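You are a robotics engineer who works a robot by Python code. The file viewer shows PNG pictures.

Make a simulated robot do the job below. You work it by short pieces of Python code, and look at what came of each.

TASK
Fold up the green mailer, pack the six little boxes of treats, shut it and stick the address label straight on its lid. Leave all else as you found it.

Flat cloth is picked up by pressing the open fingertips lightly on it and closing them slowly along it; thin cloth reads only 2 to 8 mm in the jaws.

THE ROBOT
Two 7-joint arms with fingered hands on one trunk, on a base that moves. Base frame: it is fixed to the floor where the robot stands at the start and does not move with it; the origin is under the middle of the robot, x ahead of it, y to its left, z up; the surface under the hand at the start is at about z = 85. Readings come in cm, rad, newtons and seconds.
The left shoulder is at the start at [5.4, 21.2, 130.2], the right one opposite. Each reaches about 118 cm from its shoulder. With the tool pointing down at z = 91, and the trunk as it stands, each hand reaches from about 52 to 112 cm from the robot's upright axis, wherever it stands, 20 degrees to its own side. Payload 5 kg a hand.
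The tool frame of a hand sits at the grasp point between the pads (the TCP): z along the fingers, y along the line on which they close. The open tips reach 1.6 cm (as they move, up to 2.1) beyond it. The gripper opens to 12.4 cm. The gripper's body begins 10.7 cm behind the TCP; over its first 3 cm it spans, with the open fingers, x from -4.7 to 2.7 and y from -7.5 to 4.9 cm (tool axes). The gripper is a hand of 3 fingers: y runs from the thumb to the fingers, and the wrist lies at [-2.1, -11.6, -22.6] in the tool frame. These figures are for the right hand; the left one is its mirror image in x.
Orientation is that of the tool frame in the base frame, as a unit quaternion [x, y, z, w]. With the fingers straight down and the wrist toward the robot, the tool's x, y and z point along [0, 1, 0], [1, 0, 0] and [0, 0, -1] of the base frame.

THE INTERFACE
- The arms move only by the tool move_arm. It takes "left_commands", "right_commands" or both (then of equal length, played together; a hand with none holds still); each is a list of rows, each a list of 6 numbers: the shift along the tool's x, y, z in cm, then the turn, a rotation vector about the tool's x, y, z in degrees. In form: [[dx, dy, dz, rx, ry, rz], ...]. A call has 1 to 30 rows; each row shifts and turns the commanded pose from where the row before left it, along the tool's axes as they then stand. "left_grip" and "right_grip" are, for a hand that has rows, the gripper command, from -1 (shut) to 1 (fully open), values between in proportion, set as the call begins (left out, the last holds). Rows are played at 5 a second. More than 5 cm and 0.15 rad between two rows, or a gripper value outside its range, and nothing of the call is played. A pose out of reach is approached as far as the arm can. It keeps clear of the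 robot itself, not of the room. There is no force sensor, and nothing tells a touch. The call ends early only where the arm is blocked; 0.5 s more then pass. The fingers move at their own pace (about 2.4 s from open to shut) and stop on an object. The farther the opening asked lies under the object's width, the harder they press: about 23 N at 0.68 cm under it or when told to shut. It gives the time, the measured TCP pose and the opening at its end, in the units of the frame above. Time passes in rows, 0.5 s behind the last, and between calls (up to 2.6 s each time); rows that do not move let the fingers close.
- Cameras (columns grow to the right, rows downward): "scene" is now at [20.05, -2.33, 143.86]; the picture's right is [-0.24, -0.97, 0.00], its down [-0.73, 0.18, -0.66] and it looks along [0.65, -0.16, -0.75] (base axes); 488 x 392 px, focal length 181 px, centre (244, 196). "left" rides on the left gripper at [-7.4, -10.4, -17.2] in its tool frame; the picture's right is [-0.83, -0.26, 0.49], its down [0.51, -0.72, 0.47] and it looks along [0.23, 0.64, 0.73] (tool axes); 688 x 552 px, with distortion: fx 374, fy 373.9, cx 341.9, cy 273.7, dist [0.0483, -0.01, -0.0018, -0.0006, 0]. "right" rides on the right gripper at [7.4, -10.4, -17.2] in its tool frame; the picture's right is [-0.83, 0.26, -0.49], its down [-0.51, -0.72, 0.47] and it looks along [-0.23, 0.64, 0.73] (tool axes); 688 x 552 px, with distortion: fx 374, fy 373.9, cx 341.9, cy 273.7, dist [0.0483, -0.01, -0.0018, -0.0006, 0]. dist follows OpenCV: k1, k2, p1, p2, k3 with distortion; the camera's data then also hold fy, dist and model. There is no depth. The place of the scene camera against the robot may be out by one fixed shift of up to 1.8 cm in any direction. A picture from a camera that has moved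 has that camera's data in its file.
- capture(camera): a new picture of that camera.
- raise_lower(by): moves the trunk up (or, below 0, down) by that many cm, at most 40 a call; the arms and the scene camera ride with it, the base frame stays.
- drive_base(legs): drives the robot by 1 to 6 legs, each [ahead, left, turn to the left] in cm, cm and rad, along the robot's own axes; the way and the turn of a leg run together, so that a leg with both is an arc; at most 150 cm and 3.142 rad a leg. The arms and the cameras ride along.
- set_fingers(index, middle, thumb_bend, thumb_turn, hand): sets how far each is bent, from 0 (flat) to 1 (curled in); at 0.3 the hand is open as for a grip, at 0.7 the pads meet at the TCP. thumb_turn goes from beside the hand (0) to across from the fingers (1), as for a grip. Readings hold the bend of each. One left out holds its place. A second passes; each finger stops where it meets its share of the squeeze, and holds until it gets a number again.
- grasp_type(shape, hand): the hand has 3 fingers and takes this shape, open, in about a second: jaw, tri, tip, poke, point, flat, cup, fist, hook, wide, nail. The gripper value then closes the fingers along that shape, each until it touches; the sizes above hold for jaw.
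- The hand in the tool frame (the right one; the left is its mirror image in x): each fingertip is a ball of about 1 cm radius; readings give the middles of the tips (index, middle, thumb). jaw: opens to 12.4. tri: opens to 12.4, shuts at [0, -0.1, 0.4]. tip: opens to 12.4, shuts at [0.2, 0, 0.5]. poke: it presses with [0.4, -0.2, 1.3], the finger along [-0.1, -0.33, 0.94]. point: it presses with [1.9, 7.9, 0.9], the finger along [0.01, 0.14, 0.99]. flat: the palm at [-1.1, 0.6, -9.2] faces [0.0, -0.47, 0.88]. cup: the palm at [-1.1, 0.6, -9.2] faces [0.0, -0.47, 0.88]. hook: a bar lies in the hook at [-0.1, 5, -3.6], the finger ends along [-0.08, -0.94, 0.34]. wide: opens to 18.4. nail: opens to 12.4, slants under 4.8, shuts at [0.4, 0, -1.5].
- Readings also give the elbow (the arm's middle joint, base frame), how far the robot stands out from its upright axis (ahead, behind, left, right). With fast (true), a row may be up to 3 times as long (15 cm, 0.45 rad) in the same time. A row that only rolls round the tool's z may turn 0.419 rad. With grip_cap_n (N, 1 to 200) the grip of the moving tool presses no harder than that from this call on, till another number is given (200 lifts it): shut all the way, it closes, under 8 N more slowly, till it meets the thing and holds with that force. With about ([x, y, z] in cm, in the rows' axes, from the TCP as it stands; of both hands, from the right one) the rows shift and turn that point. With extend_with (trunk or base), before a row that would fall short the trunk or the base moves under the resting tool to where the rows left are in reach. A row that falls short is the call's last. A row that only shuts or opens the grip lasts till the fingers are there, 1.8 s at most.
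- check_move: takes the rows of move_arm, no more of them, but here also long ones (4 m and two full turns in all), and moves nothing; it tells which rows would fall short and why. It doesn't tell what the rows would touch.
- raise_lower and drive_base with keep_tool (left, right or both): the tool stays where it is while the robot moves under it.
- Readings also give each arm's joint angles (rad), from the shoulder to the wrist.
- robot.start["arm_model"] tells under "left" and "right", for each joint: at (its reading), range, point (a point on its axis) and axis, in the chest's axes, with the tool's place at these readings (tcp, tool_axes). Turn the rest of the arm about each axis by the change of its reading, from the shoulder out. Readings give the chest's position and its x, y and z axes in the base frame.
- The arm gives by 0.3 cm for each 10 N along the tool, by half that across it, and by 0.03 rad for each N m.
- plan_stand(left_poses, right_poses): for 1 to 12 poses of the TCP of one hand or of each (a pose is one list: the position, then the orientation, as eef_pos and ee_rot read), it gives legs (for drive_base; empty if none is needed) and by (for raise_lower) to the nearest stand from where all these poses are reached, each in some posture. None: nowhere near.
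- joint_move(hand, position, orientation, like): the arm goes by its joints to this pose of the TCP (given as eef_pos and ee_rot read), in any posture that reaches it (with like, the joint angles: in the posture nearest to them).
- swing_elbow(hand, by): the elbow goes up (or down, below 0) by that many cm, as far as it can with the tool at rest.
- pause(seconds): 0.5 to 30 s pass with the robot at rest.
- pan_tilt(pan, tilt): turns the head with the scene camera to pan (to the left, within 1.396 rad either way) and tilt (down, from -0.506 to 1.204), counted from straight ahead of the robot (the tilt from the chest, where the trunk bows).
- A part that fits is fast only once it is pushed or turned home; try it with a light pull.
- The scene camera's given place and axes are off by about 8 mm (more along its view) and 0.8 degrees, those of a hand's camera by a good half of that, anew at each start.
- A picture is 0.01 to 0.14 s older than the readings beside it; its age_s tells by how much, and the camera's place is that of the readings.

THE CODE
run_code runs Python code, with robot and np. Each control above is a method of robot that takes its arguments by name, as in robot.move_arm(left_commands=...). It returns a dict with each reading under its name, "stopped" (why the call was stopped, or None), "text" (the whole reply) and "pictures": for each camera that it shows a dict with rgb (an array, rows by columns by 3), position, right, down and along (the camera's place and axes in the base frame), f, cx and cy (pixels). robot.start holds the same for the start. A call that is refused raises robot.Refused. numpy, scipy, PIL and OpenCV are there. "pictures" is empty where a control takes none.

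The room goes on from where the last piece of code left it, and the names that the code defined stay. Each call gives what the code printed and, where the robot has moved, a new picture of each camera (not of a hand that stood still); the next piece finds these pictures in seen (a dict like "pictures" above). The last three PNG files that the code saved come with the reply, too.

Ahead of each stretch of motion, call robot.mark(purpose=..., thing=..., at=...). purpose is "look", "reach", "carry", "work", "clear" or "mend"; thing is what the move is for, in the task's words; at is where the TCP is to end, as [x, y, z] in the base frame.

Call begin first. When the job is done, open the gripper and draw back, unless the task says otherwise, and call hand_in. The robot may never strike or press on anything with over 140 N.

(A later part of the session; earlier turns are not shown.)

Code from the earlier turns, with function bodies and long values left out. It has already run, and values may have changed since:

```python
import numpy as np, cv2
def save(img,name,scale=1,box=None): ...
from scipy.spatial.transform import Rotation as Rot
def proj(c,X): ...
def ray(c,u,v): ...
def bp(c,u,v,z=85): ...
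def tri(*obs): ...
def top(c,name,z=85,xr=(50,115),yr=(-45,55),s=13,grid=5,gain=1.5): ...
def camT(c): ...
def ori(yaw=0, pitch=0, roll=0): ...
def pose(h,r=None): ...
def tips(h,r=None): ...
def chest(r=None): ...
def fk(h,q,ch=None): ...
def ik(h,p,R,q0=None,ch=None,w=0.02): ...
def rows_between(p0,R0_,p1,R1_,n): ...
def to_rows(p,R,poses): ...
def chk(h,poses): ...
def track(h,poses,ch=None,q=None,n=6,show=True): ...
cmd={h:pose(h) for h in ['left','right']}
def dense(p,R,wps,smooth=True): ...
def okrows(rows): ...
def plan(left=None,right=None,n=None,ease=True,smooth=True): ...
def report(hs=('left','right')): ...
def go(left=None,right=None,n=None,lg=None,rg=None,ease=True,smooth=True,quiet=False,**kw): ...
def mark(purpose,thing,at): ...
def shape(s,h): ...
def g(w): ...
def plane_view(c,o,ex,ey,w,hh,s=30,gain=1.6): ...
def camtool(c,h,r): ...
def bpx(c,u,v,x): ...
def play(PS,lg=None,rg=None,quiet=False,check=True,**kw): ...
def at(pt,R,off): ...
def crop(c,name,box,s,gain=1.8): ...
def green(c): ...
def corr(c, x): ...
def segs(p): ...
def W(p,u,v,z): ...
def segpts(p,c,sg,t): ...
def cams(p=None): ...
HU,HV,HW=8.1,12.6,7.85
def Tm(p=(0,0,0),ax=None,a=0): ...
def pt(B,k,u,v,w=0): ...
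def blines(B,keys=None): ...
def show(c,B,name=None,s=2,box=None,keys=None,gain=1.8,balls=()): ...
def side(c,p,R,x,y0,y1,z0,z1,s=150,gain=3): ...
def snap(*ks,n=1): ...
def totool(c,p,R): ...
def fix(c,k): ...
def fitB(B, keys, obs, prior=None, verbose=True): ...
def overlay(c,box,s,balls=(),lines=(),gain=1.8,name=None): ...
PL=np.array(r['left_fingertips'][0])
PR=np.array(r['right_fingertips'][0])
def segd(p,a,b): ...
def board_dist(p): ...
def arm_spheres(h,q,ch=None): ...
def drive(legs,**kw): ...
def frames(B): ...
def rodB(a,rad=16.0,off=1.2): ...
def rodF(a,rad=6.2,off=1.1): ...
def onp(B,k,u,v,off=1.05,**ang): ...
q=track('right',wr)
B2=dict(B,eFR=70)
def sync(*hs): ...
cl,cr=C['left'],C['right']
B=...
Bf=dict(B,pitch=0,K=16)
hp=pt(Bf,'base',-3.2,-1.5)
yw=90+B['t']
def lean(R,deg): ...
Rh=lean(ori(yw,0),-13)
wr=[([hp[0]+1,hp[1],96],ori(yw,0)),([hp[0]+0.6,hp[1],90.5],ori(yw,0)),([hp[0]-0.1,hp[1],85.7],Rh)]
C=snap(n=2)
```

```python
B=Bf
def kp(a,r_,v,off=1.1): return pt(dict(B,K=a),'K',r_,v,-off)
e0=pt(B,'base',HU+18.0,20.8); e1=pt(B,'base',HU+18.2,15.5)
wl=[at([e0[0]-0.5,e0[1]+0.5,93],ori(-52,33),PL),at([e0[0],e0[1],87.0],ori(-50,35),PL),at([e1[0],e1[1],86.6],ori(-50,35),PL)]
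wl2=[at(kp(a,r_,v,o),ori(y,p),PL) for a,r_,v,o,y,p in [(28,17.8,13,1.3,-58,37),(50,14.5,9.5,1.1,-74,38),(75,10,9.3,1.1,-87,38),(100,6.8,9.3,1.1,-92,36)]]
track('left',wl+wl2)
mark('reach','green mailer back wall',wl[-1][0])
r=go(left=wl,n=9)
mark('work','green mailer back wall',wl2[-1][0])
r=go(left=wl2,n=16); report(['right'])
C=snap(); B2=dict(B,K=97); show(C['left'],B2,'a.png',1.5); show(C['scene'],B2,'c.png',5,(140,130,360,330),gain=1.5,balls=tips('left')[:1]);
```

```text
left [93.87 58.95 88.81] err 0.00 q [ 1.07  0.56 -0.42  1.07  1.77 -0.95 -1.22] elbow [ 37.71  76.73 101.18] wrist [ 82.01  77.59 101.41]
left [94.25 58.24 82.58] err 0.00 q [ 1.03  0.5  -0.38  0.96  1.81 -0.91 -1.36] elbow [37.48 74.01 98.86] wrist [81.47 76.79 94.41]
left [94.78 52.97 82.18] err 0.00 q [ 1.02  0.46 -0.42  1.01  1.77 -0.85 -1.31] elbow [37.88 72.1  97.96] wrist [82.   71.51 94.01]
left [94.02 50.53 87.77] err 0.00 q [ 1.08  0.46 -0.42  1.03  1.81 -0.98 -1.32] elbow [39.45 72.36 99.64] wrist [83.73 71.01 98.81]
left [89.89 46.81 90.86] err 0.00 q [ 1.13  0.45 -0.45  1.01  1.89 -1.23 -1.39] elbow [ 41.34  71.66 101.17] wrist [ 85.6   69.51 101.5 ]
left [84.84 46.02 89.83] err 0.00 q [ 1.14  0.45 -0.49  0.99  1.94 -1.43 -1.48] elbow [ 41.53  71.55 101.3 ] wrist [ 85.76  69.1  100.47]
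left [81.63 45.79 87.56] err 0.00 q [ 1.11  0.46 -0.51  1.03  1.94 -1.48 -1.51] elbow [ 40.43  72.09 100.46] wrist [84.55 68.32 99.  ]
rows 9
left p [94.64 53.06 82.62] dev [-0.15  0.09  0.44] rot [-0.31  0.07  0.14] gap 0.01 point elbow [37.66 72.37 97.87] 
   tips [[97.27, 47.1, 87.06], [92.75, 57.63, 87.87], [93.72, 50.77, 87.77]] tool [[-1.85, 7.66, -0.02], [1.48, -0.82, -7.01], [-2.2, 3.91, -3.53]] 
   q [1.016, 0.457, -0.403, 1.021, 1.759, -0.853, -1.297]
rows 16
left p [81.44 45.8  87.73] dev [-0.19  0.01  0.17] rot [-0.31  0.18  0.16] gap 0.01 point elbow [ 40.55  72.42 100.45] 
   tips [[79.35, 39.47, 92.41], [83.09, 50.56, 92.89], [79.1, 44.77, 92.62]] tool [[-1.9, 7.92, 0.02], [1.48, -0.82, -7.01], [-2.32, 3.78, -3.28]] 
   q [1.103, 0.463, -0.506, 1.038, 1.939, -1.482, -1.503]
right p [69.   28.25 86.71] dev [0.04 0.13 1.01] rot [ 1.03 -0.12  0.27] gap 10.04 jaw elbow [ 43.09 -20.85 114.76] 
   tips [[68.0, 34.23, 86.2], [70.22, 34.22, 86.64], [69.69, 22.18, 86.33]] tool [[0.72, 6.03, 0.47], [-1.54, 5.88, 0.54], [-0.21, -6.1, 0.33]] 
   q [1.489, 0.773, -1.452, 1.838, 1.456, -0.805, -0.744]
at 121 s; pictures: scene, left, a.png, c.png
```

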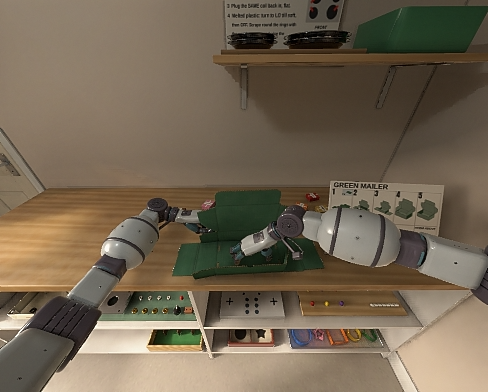

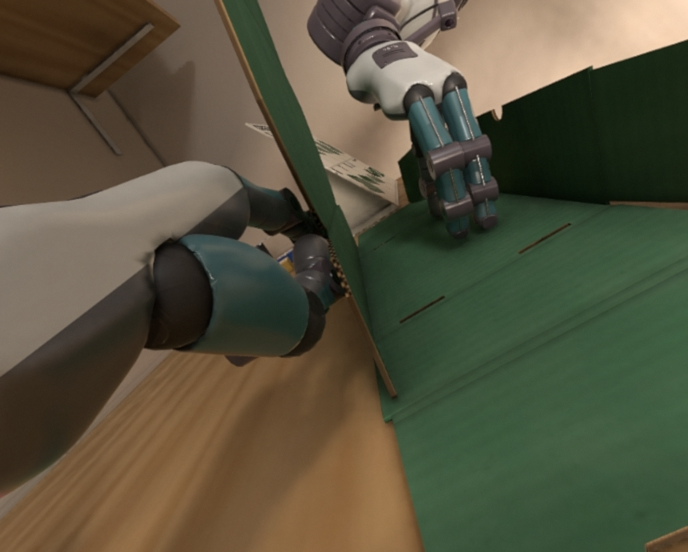

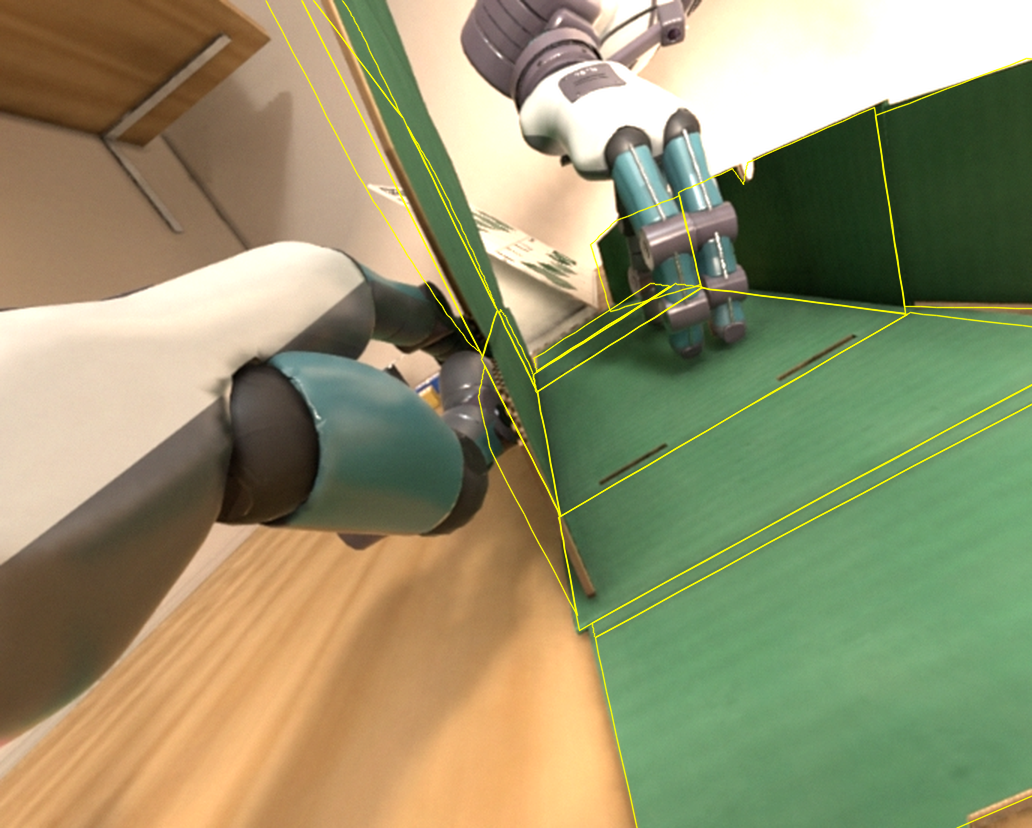

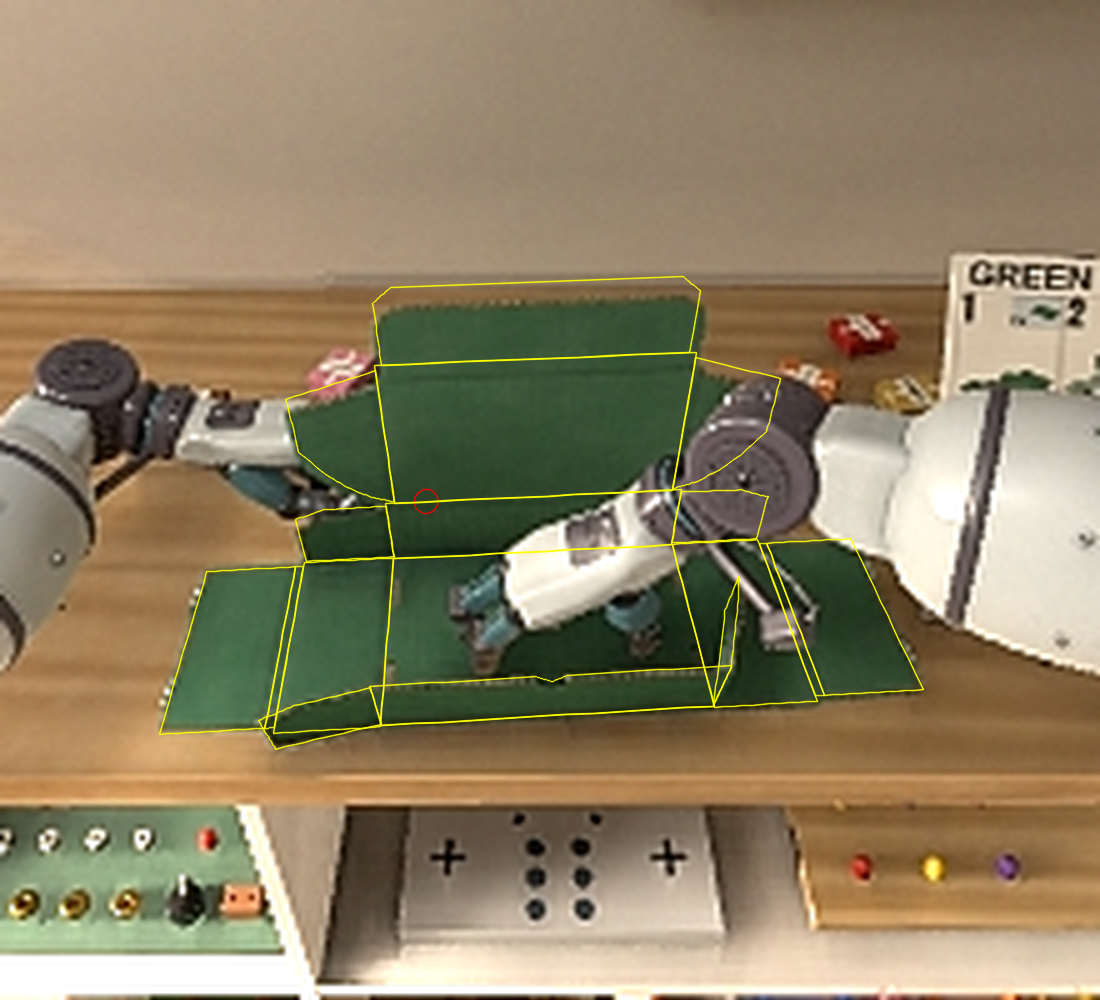

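```python
r=go(left=[at(kp(a,r_,9.3),ori(y,p),PL) for a,r_,y,p in [(115,6.5,-94,32),(130,6.3,-95,28),(145,6.2,-95,25)]],n=8); report(['right'])
C=snap(); B2=dict(B,K=138,Lid=-25); show(C['left'],B2,'a.png',1.5); show(C['scene'],B2,'c.png',5,(140,130,360,330),gain=1.5,balls=tips('left')[:1]);
```

```text
rows 8
left p [77.67 46.21 86.94] dev [-0.    0.06  0.53] rot [-0.81  0.38  0.76] gap 0.01 point elbow [38.43 75.21 99.99] 
   tips [[75.42, 39.21, 90.62], [79.46, 49.88, 92.88], [75.24, 44.41, 91.55]] tool [[-1.75, 8.03, -0.19], [1.48, -0.82, -7.01], [-2.32, 3.78, -3.28]] 
   q [1.068, 0.536, -0.567, 1.232, 1.826, -1.457, -1.391]
right p [68.95 28.23 86.69] dev [-0.01  0.12  0.99] rot [ 1.01 -0.    0.27] gap 9.78 jaw elbow [ 43.09 -20.85 114.76] 
   tips [[67.98, 34.29, 86.21], [70.18, 34.21, 86.62], [69.64, 22.1, 86.35]] tool [[0.68, 6.1, 0.44], [-1.54, 5.88, 0.54], [-0.22, -6.17, 0.29]] 
   q [1.487, 0.773, -1.452, 1.836, 1.457, -0.805, -0.745]
at 123 s; pictures: scene, left, a.png, c.png
```

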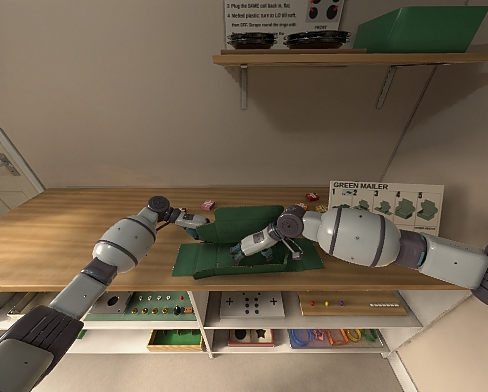

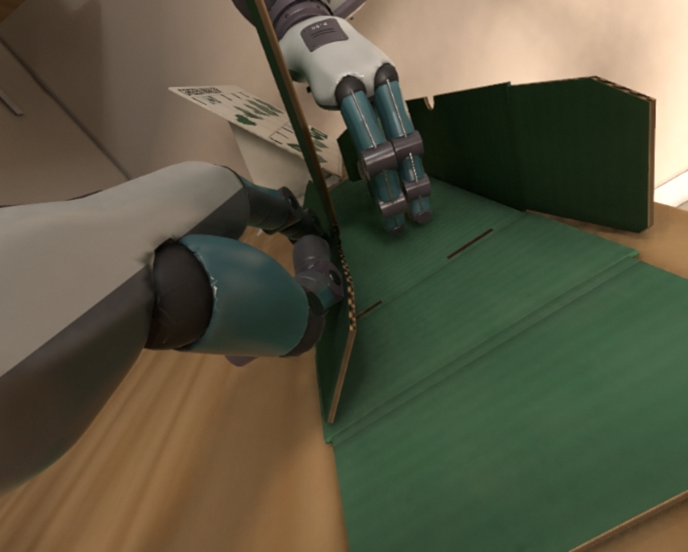

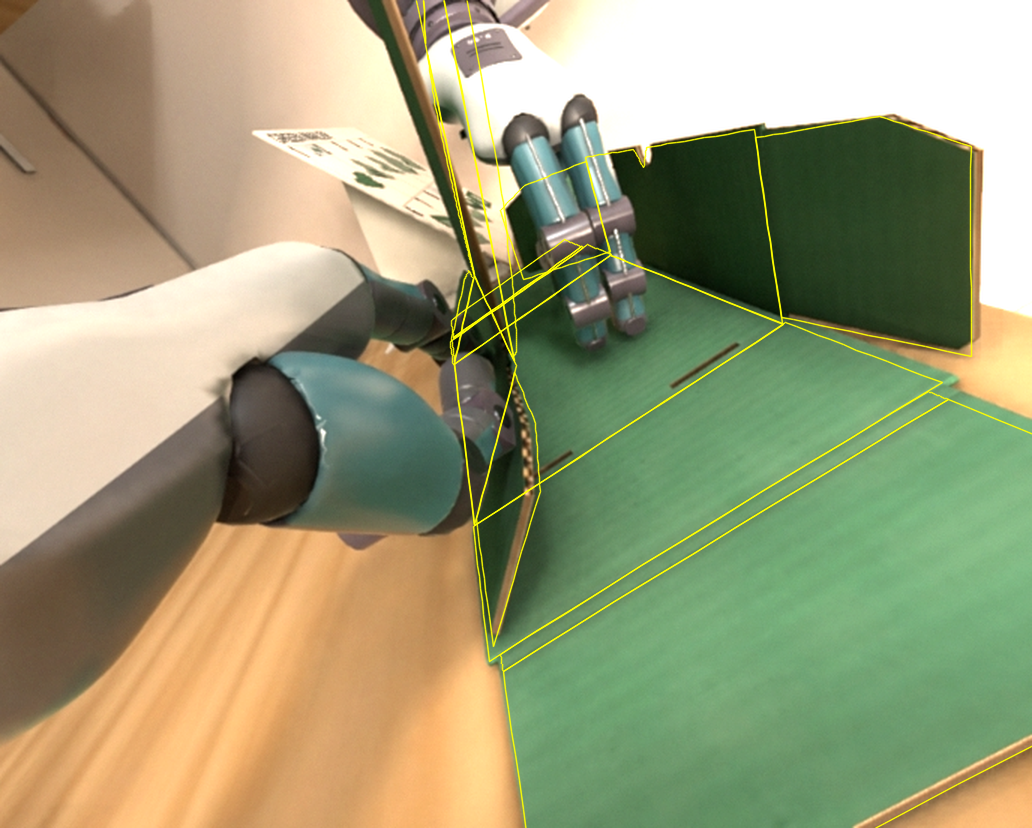

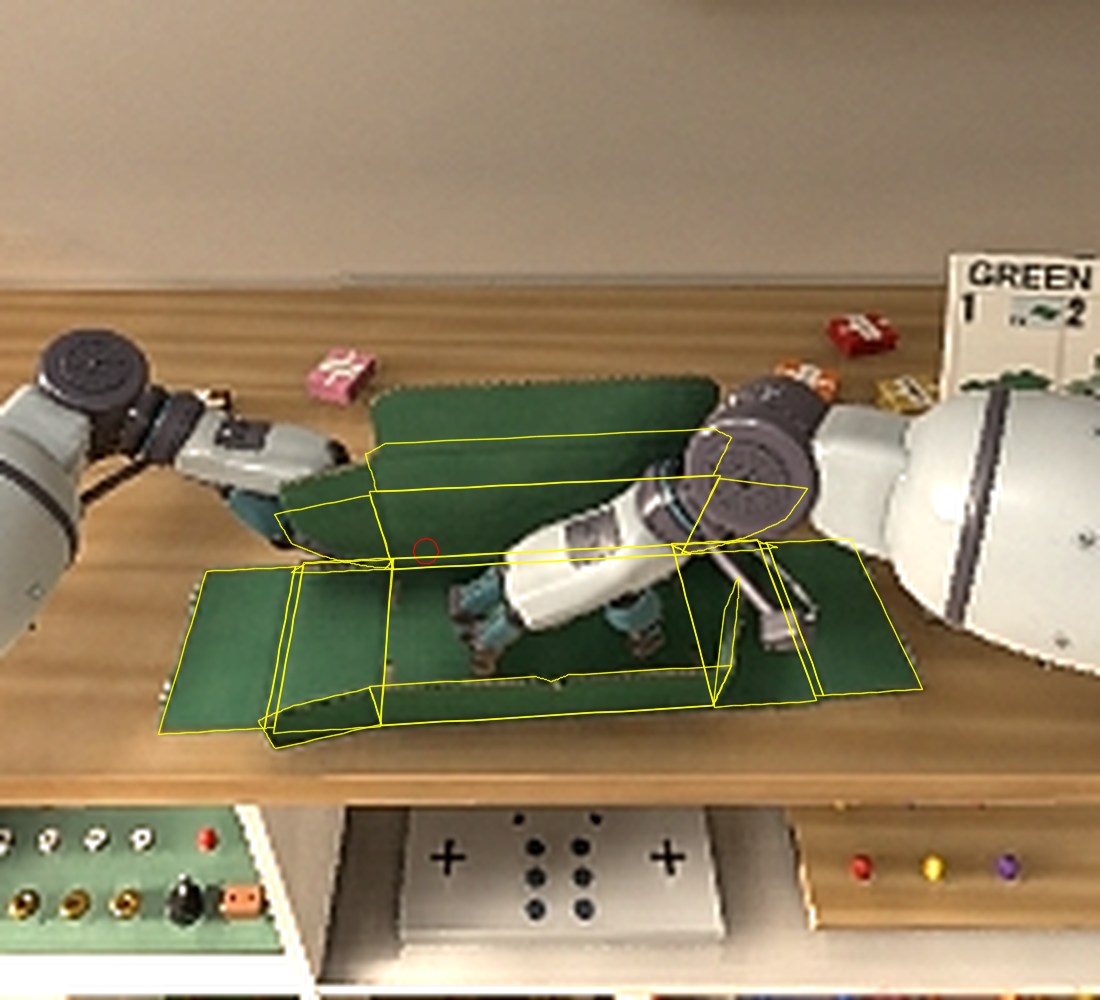

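```python
wl=[at(kp(a,r_,v,o),ori(y,p),PL) for a,r_,v,o,y,p in [(115,6.0,9.6,1.1,-95,30),(85,5.6,10.5,1.1,-95,33),(62,5.2,13.5,1.3,-95,30),(52,5.2,18.5,1.6,-95,25)]]
print([(w[0]+w[1]@PL).round(1).tolist() for w in wl])
mark('reach','green mailer back left ear',wl[-1][0])
r=go(left=wl,n=12)
C=snap(); B2=dict(B,K=62,Lid=-8); show(C['left'],B2,'a.png',1.5); show(C['scene'],B2,'c.png',5,(140,130,360,330),gain=1.5,balls=tips('left')[:1]);
```

```text
[[78.1, 39.8, 91.1], [81.2, 40.9, 90.7], [83.0, 44.0, 89.2], [83.5, 49.1, 88.3]]
rows 12
left p [86.02 55.78 85.12] dev [ 0.02 -0.1   0.06] rot [-0.21  0.05  0.02] gap 11.88 point elbow [ 46.64  71.06 107.48] 
   tips [[83.54, 48.9, 88.46], [87.82, 59.37, 91.11], [83.62, 54.0, 89.58]] tool [[-1.88, 7.82, -0.01], [1.48, -0.82, -7.01], [-2.24, 3.69, -3.19]] 
   q [1.314, 0.44, -0.588, 0.648, 1.798, -1.646, -1.714]
at 127 s; pictures: scene, left, a.png, c.png
```

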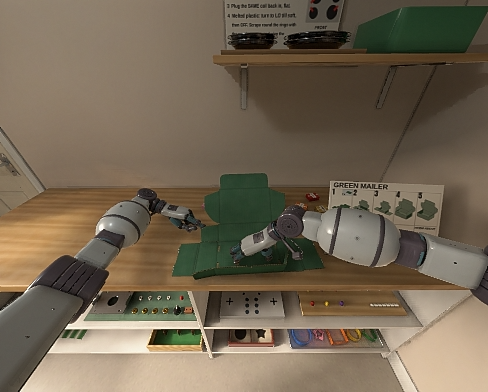

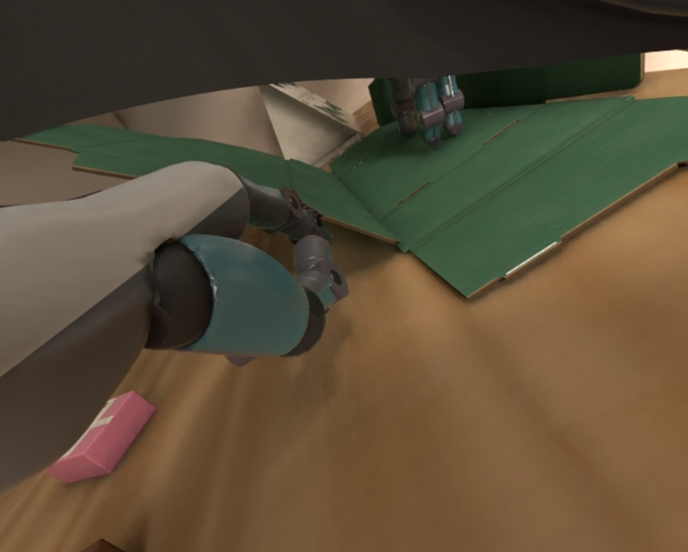

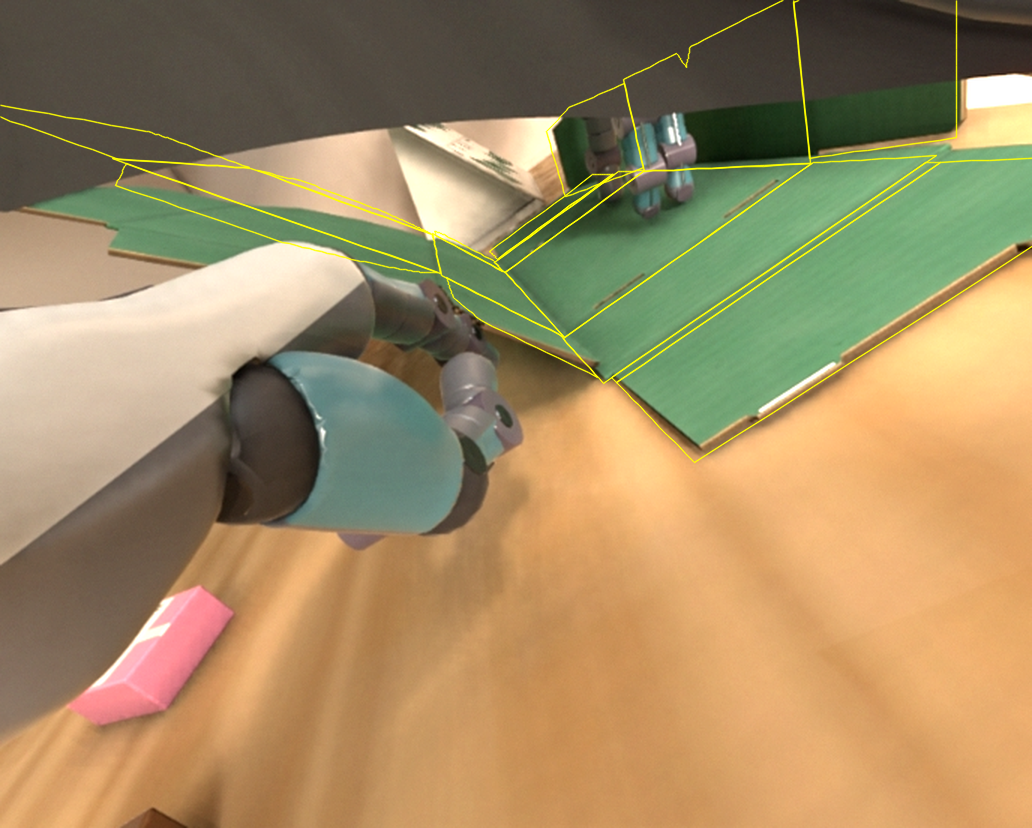

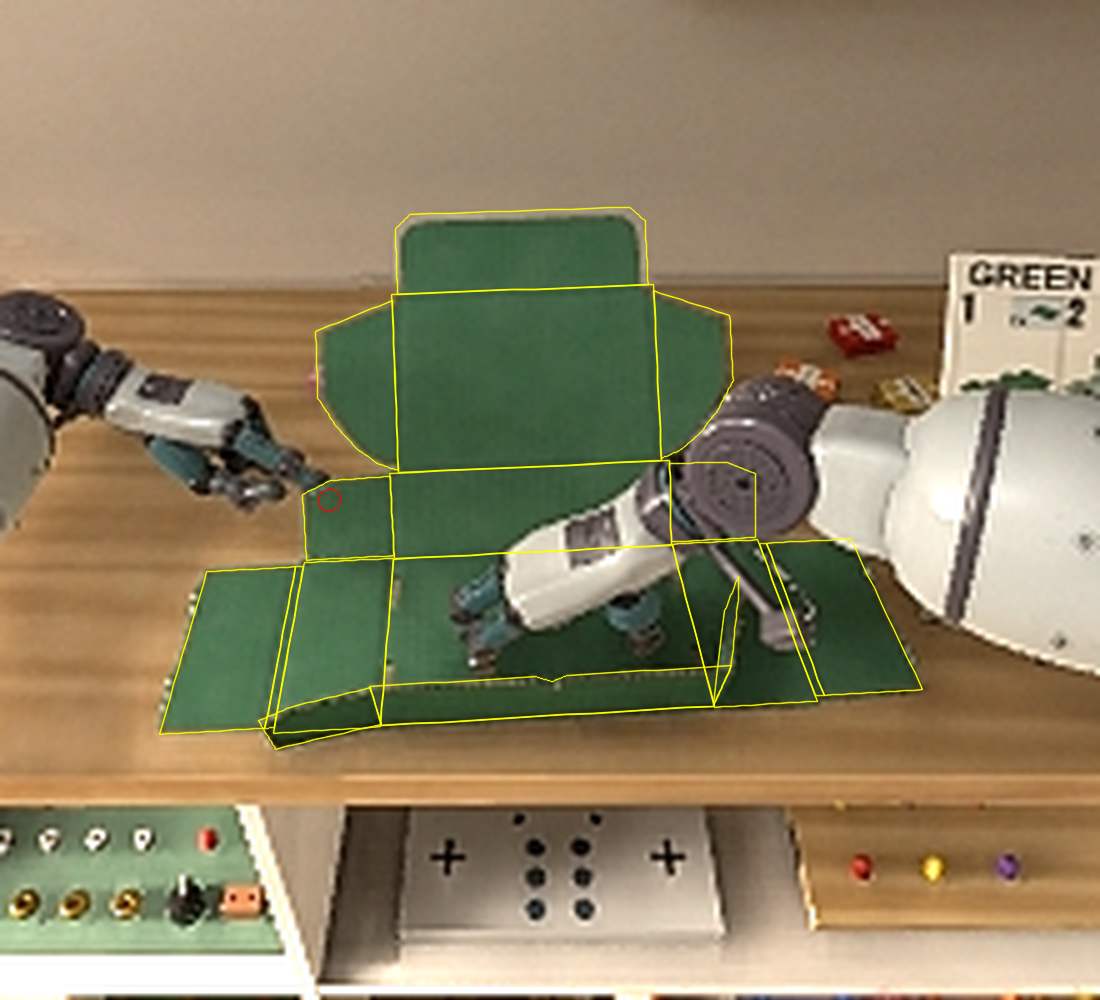

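```python
B.update(K=58,Lid=-10,F=77)
wl=[at(onp(B,'eKL',4.3,5.8,eKL=e,K=K_),ori(y,p),PL) for e,y,p,K_ in [(5,-93,25,60),(35,-90,24,65),(65,-85,22,63),(90,-80,22,59),(115,-74,22,55),(138,-70,22,52)]]
print([(w[0]+w[1]@PL).round(1).tolist() for w in wl])
mark('work','green mailer back left ear',wl[-1][0])
r=go(left=wl,n=13)
Ca=snap('left'); a=show(Ca['left'],dict(B,eKL=135,K=52),None,1,balls=tips('left')[:1])
w2=[at(onp(B,'eKL',4.3,6.0,2.5,eKL=75),ori(-72,22),PL),at(pt(B,'base',0,23.5,5.8),ori(-62,24),PL),at(pt(B,'base',-9.5,24,5),ori(-50,28),PL),at(onp(B,'eFL',-4.8,6.3,2.4,eFL=-10),ori(-40,28),PL)]
w3=[at(onp(B,'eFL',-4.6,5.7,eFL=e,F=F_),ori(y,p),PL) for e,y,p,F_ in [(-5,-38,28,78),(25,-40,27,82),(55,-48,25,82),(85,-58,22,79),(108,-66,20,76),(127,-72,20,74)]]
print([(w[0]+w[1]@PL).round(1).tolist() for w in w2+w3])
mark('work','green mailer front left ear',w3[-1][0])
r=go(left=w2+w3,n=26); report(['right'])
C=snap(); B2=dict(B,eKL=70,eFL=125); b=show(C['right'],B2,None,1,balls=tips('left')[:1]); save(np.hstack([a,b]),'a.png'); show(C['scene'],B2,'c.png',5,(140,130,360,330),gain=1.5,balls=tips('left')[:1]);
```

```text
[[81.7, 48.8, 88.7], [78.7, 48.1, 90.1], [76.9, 46.0, 91.2], [76.6, 43.7, 91.9], [77.4, 41.2, 92.0], [78.7, 39.1, 91.5]]
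rows 13
left p [77.88 46.35 88.67] dev [-0.07 -0.15  0.09] rot [-0.14 -0.39  0.12] gap 11.88 point elbow [32.24 80.51 99.26] 
   tips [[78.59, 38.9, 91.63], [78.06, 50.05, 94.85], [76.51, 43.5, 93.01]] tool [[-1.88, 7.82, -0.01], [1.48, -0.82, -7.01], [-2.24, 3.69, -3.19]] 
   q [0.935, 0.667, -0.553, 1.562, 1.621, -1.056, -0.955]
[[77.1, 46.6, 91.6], [70.7, 53.3, 91.0], [61.2, 53.2, 90.2], [58.5, 47.3, 89.1], [60.5, 47.2, 89.4], [63.7, 47.4, 90.0], [66.4, 46.1, 90.3], [67.8, 43.6, 90.8], [67.8, 41.3, 91.1], [67.2, 39.4, 91.1]]
rows 26
left p [66.64 46.79 88.45] dev [-0.04 -0.12  0.02] rot [-0.17  0.03  0.05] gap 0.0 point elbow [24.27 85.77 99.96] 
   tips [[67.08, 39.32, 91.1], [67.07, 50.28, 94.75], [65.25, 43.85, 92.72]] tool [[-1.9, 7.71, 0.01], [1.48, -0.82, -7.01], [-2.24, 3.69, -3.19]] 
   q [0.749, 0.815, -0.511, 1.857, 1.6, -1.005, -0.848]
right p [68.99 28.27 86.68] dev [0.03 0.16 0.98] rot [ 0.93 -0.13  0.14] gap 9.74 jaw elbow [ 43.24 -20.68 114.78] 
   tips [[67.95, 34.27, 86.17], [70.23, 34.25, 86.6], [69.66, 22.06, 86.35]] tool [[0.77, 6.04, 0.44], [-1.54, 5.88, 0.54], [-0.21, -6.25, 0.29]] 
   q [1.489, 0.773, -1.452, 1.838, 1.456, -0.805, -0.744]
at 136 s; pictures: scene, left, a.png, c.png
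```

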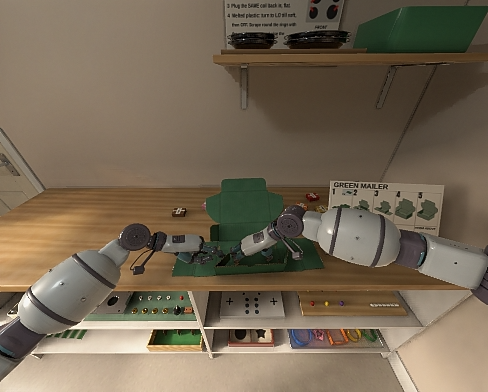

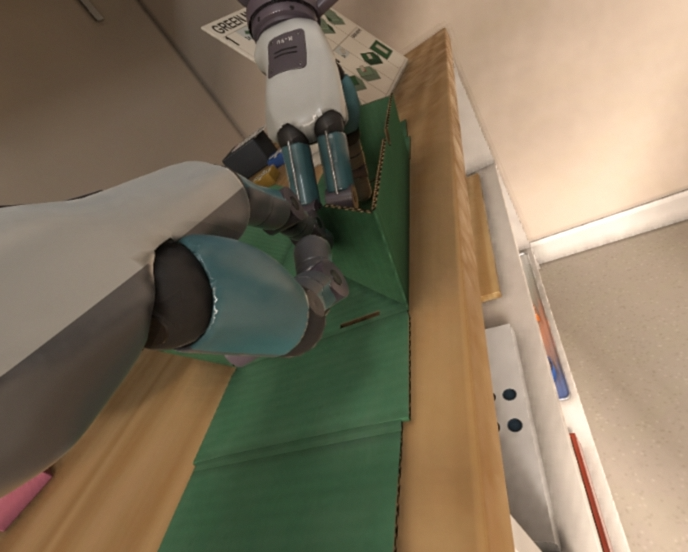

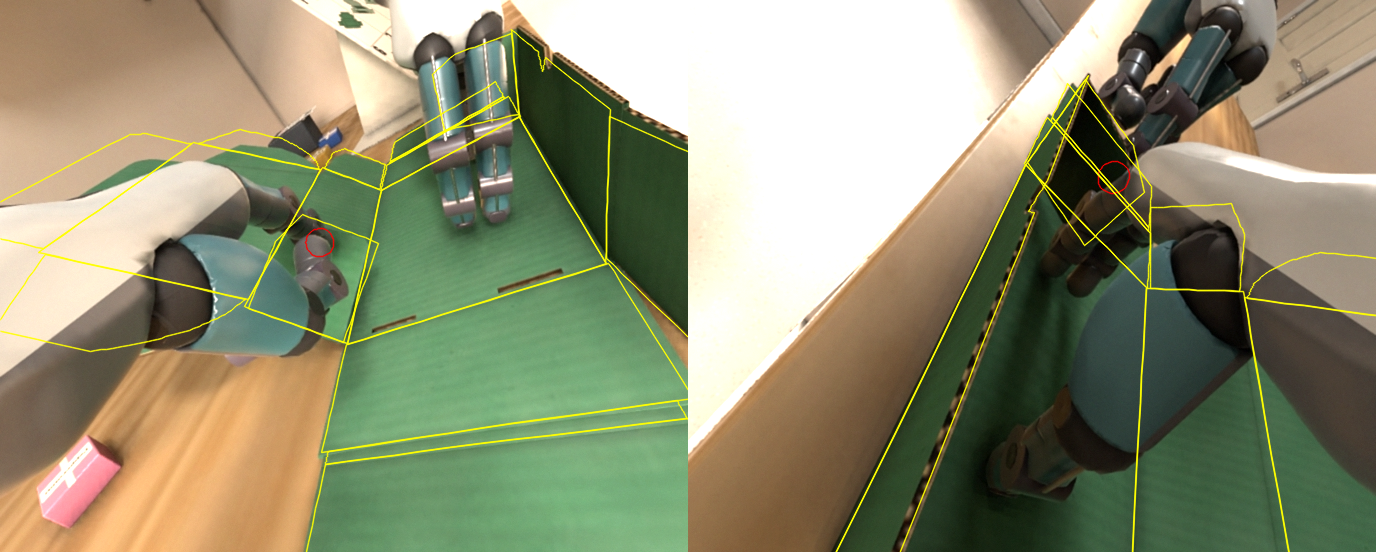

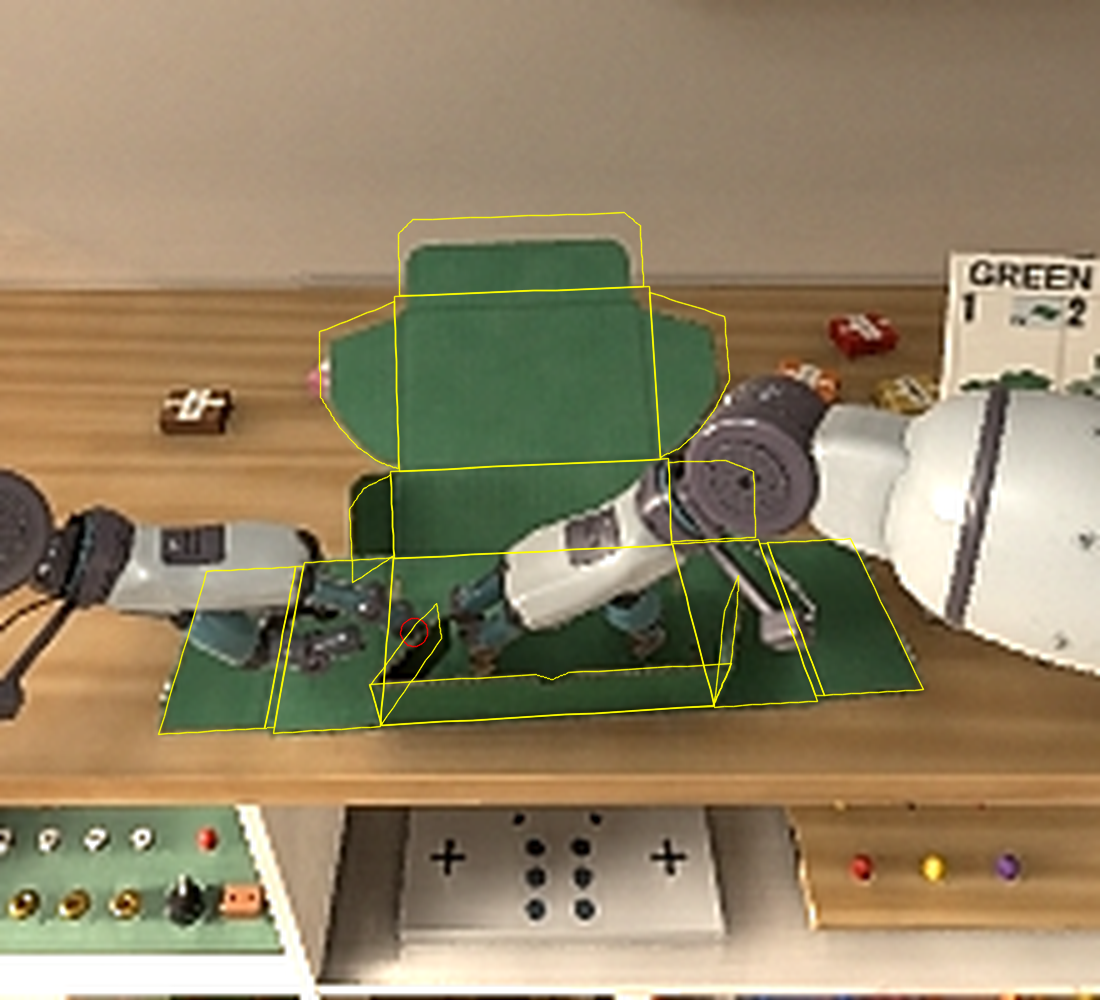

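```python
mark('clear','green mailer front left ear',[68,62,94])
r=go(left=[at(pt(B,'base',-3,16,6.2),ori(-72,20),PL),at(pt(B,'base',1,24,9),ori(-74,18),PL)],n=6,quiet=True)
shape('jaw','left')
mark('carry','green mailer',[58.5,32,87.3])
w0=pt(B,'base',-5.4,-1.5)
r=go(right=[([69,28.1,87.5],lean(ori(yw,0),-8)),([w0[0],w0[1],87.5],ori(89,0)),([w0[0]-2.0,w0[1]+0.3,87.5],ori(83.5,0))],n=7)
r=drive([[-6.3,3.5,0]])
sync()
C=snap(n=2); B2=dict(B,x=65.3,y=33.3,t=-3,eKL=68,eFL=62,K=50); show(C['left'],B2,'a.png',1.5); show(C['right'],B2,'b.png',1.5); show(C['scene'],B2,'c.png',5,(140,130,360,330),gain=1.5);
```

```text
rows 7
right p [64.96 28.18 87.44] dev [ 0.1  -0.1  -0.06] rot [-0.02  0.23  0.09] gap 9.86 jaw elbow [ 43.1  -21.19 115.62] 
   tips [[64.73, 34.27, 87.03], [67.14, 33.85, 86.89], [64.24, 22.14, 87.18]] tool [[0.91, 6.03, 0.41], [-1.54, 5.88, 0.54], [0.04, -6.08, 0.27]] 
   q [1.511, 0.785, -1.466, 1.876, 1.504, -0.878, -0.466]
robot [-2.47 34.28  0.  ] 0.6977450436407182 stopped None
left p [65.07 64.77 91.69] dev [ 0.42 -0.84 -0.14] rot [-0.22 -0.31 -0.39] gap 11.85 jaw elbow [ 19.37  92.27 103.95] 
   tips [[66.19, 58.06, 93.35], [68.44, 58.62, 93.42], [63.01, 71.24, 89.25]] tool [[-0.78, 6.94, 0.54], [1.53, 7.04, 0.51], [-0.19, -7.21, 0.18]] 
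   q [0.833, 0.895, -0.405, 1.625, 1.805, -1.225, -1.084]
right p [58.74 31.48 87.43] dev [ 0.34 -0.95 -0.07] rot [-0.02  0.23 -0.43] gap 9.69 jaw elbow [ 36.87 -17.67 115.28] 
   tips [[58.51, 37.57, 87.02], [60.93, 37.15, 86.88], [58.02, 25.44, 87.17]] tool [[0.91, 6.03, 0.41], [-1.54, 5.88, 0.54], [0.04, -6.08, 0.27]] 
   q [1.51, 0.785, -1.466, 1.876, 1.504, -0.876, -0.466]
at 144 s; pictures: scene, right, left, a.png, b.png, c.png
```

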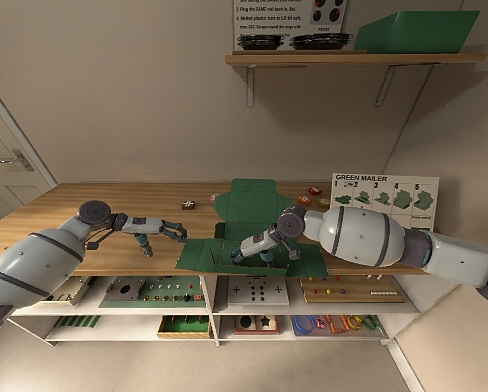

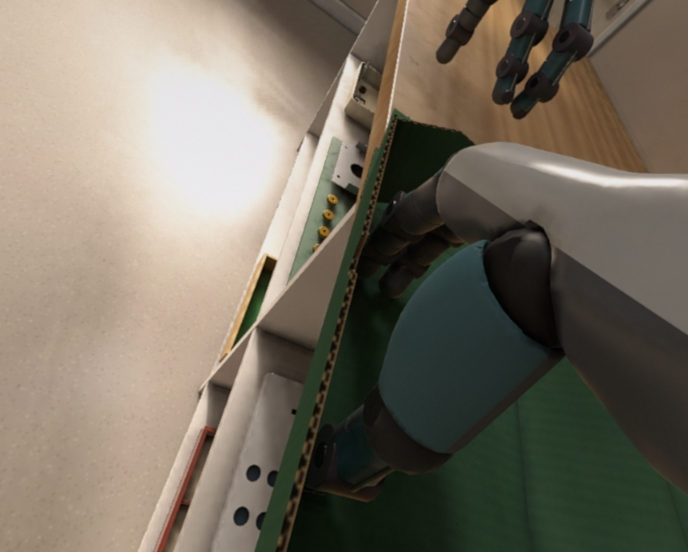

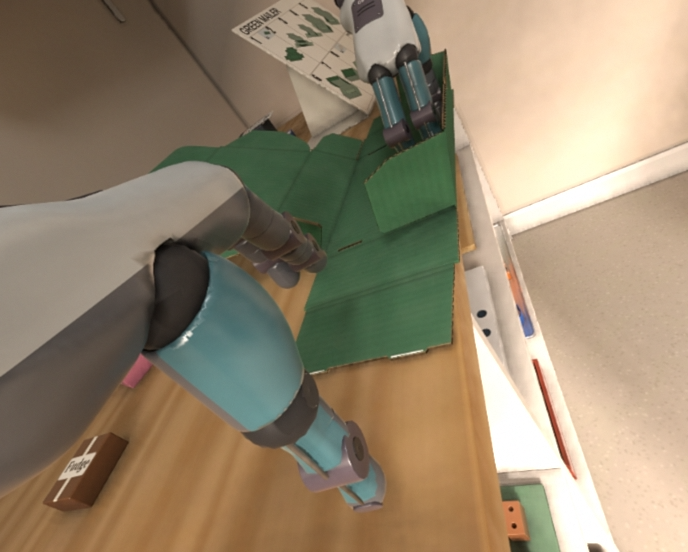

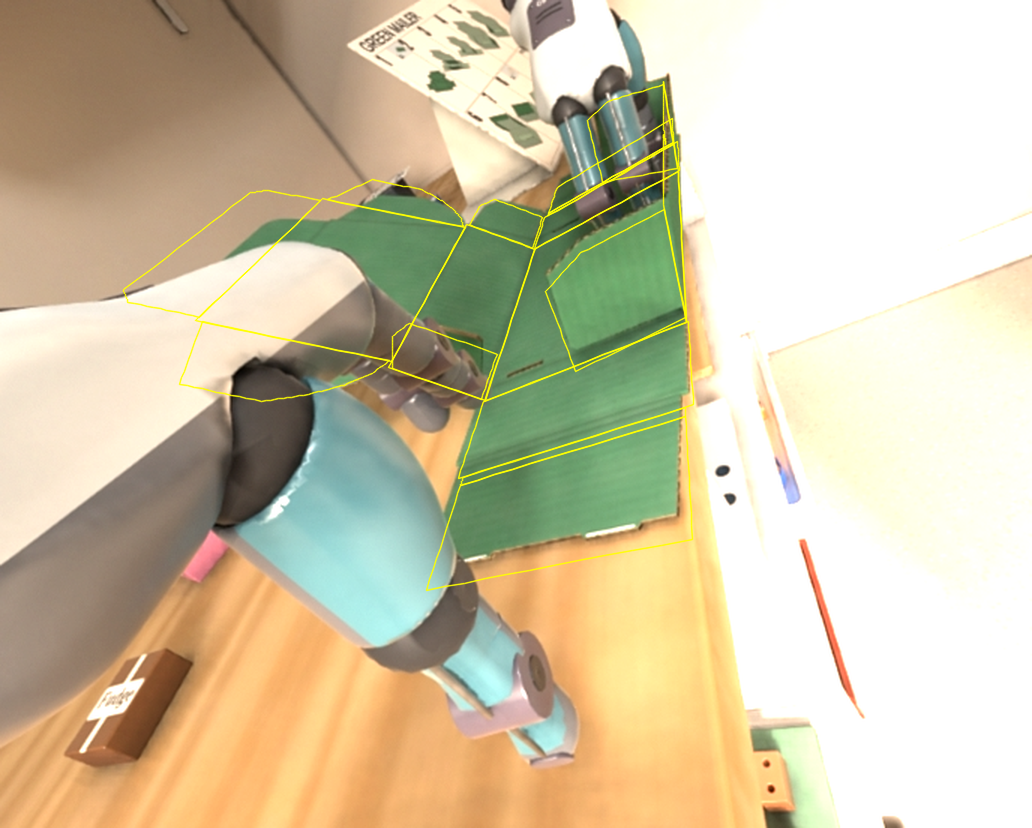

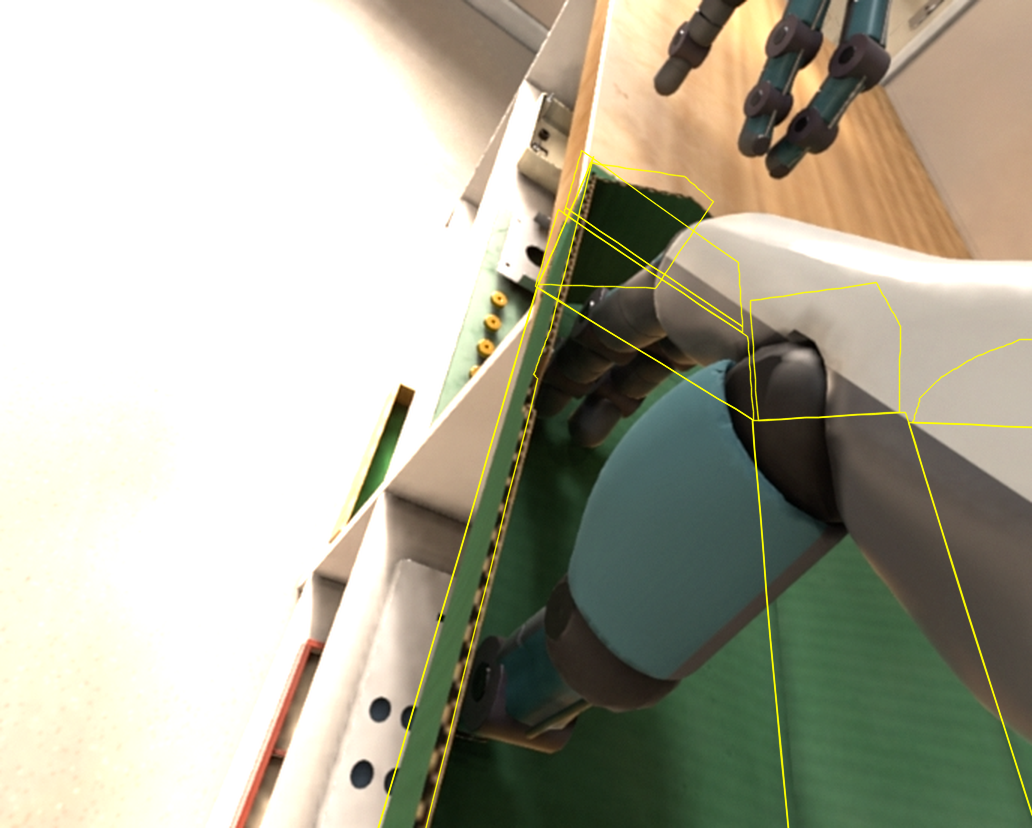

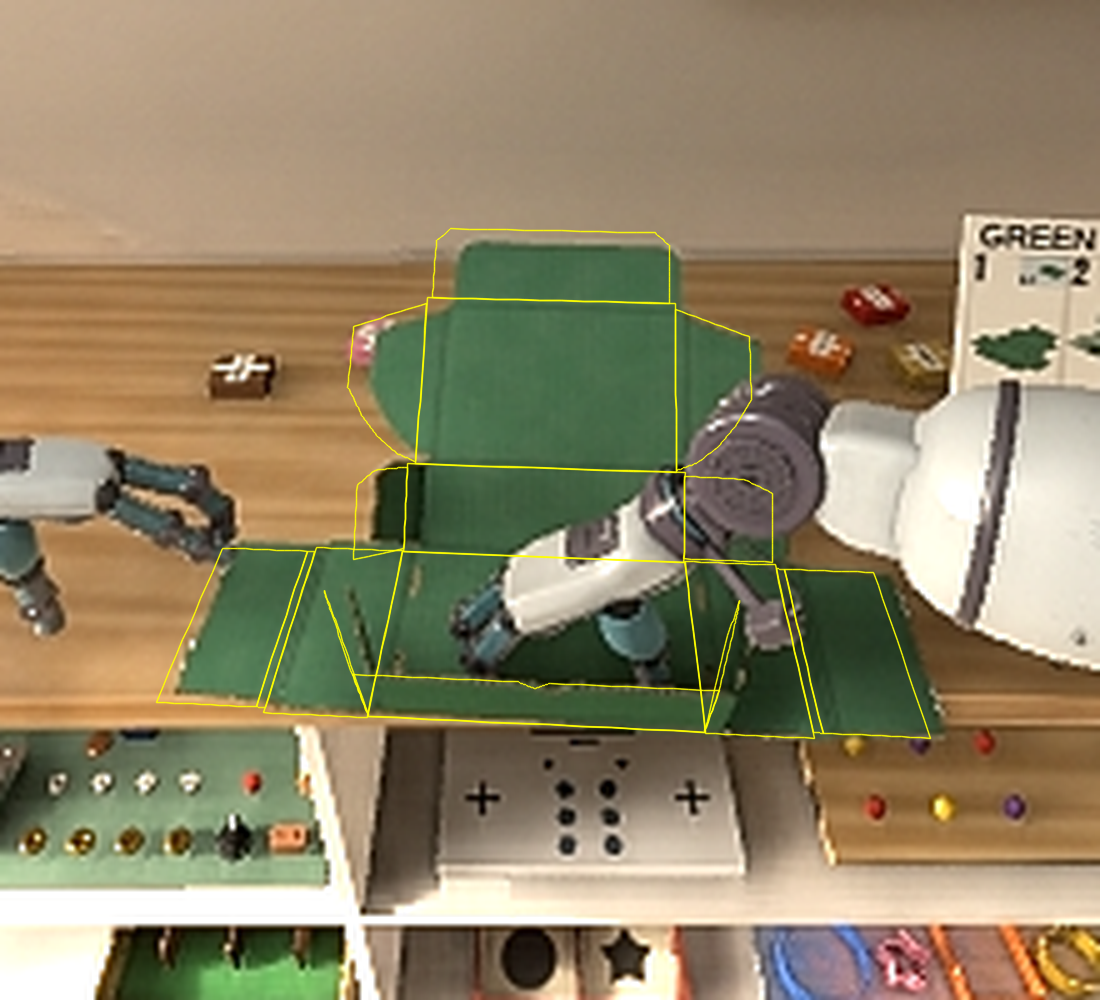

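```python
print(B)
report()
C=snap('left','right','scene',n=3)
print(C.keys())
save(C['scene'],'s.png') if False else None
```

```text
{'x': 72.15792455795689, 'y': 29.80991670195346, 't': 3.5680184860512743, 'z': 85.2, 'F': 77, 'K': 58, 'Lid': -10, 'T': 0, 'eFL': -9.770382487477775, 'eFR': 71.87532290406847, 'eKL': 0, 'eKR': 0, 'SL': 0, 'SR': 0, 's1L': 0, 's2L': 0, 's1R': 0, 's2R': 0, 'fL': 0, 'fR': 0, 'pitch': 0, 'roll': 0}
left p [65.07 64.77 91.69] dev [0. 0. 0.] rot [0. 0. 0.] gap 11.85 jaw elbow [ 19.37  92.27 103.95] 
   tips [[66.19, 58.06, 93.35], [68.44, 58.62, 93.42], [63.01, 71.24, 89.25]] tool [[-0.78, 6.94, 0.54], [1.53, 7.04, 0.51], [-0.19, -7.21, 0.18]] 
   q [0.833, 0.895, -0.405, 1.625, 1.805, -1.225, -1.084]
right p [58.74 31.48 87.43] dev [0. 0. 0.] rot [0. 0. 0.] gap 9.69 jaw elbow [ 36.87 -17.67 115.28] 
   tips [[58.51, 37.57, 87.02], [60.93, 37.15, 86.88], [58.02, 25.44, 87.17]] tool [[0.91, 6.03, 0.41], [-1.54, 5.88, 0.54], [0.04, -6.08, 0.27]] 
   q [1.51, 0.785, -1.466, 1.876, 1.504, -0.876, -0.466]
dict_keys(['left', 'right', 'scene'])
at 144 s; pictures: none, as the robot has not moved
```

```python
B.update(x=65.5,y=32,t=-3.3,F=78,K=49,Lid=-10,eFL=68,eFR=72,eKL=69,eKR=0)
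show(C['scene'],B,'s.png',5,(140,130,360,330))
show(C['left'],B,'l.png',2)
show(C['right'],B,'r.png',2)
print(frames(B).keys())
```

```text
dict_keys(['base', 'F', 'K', 'Lid', 'T', 'eFL', 'eKL', 'SL', 's1L', 's2L', 'fL', 'eFR', 'eKR', 'SR', 's1R', 's2R', 'fR'])
at 144 s; pictures: s.png, l.png, r.png
```

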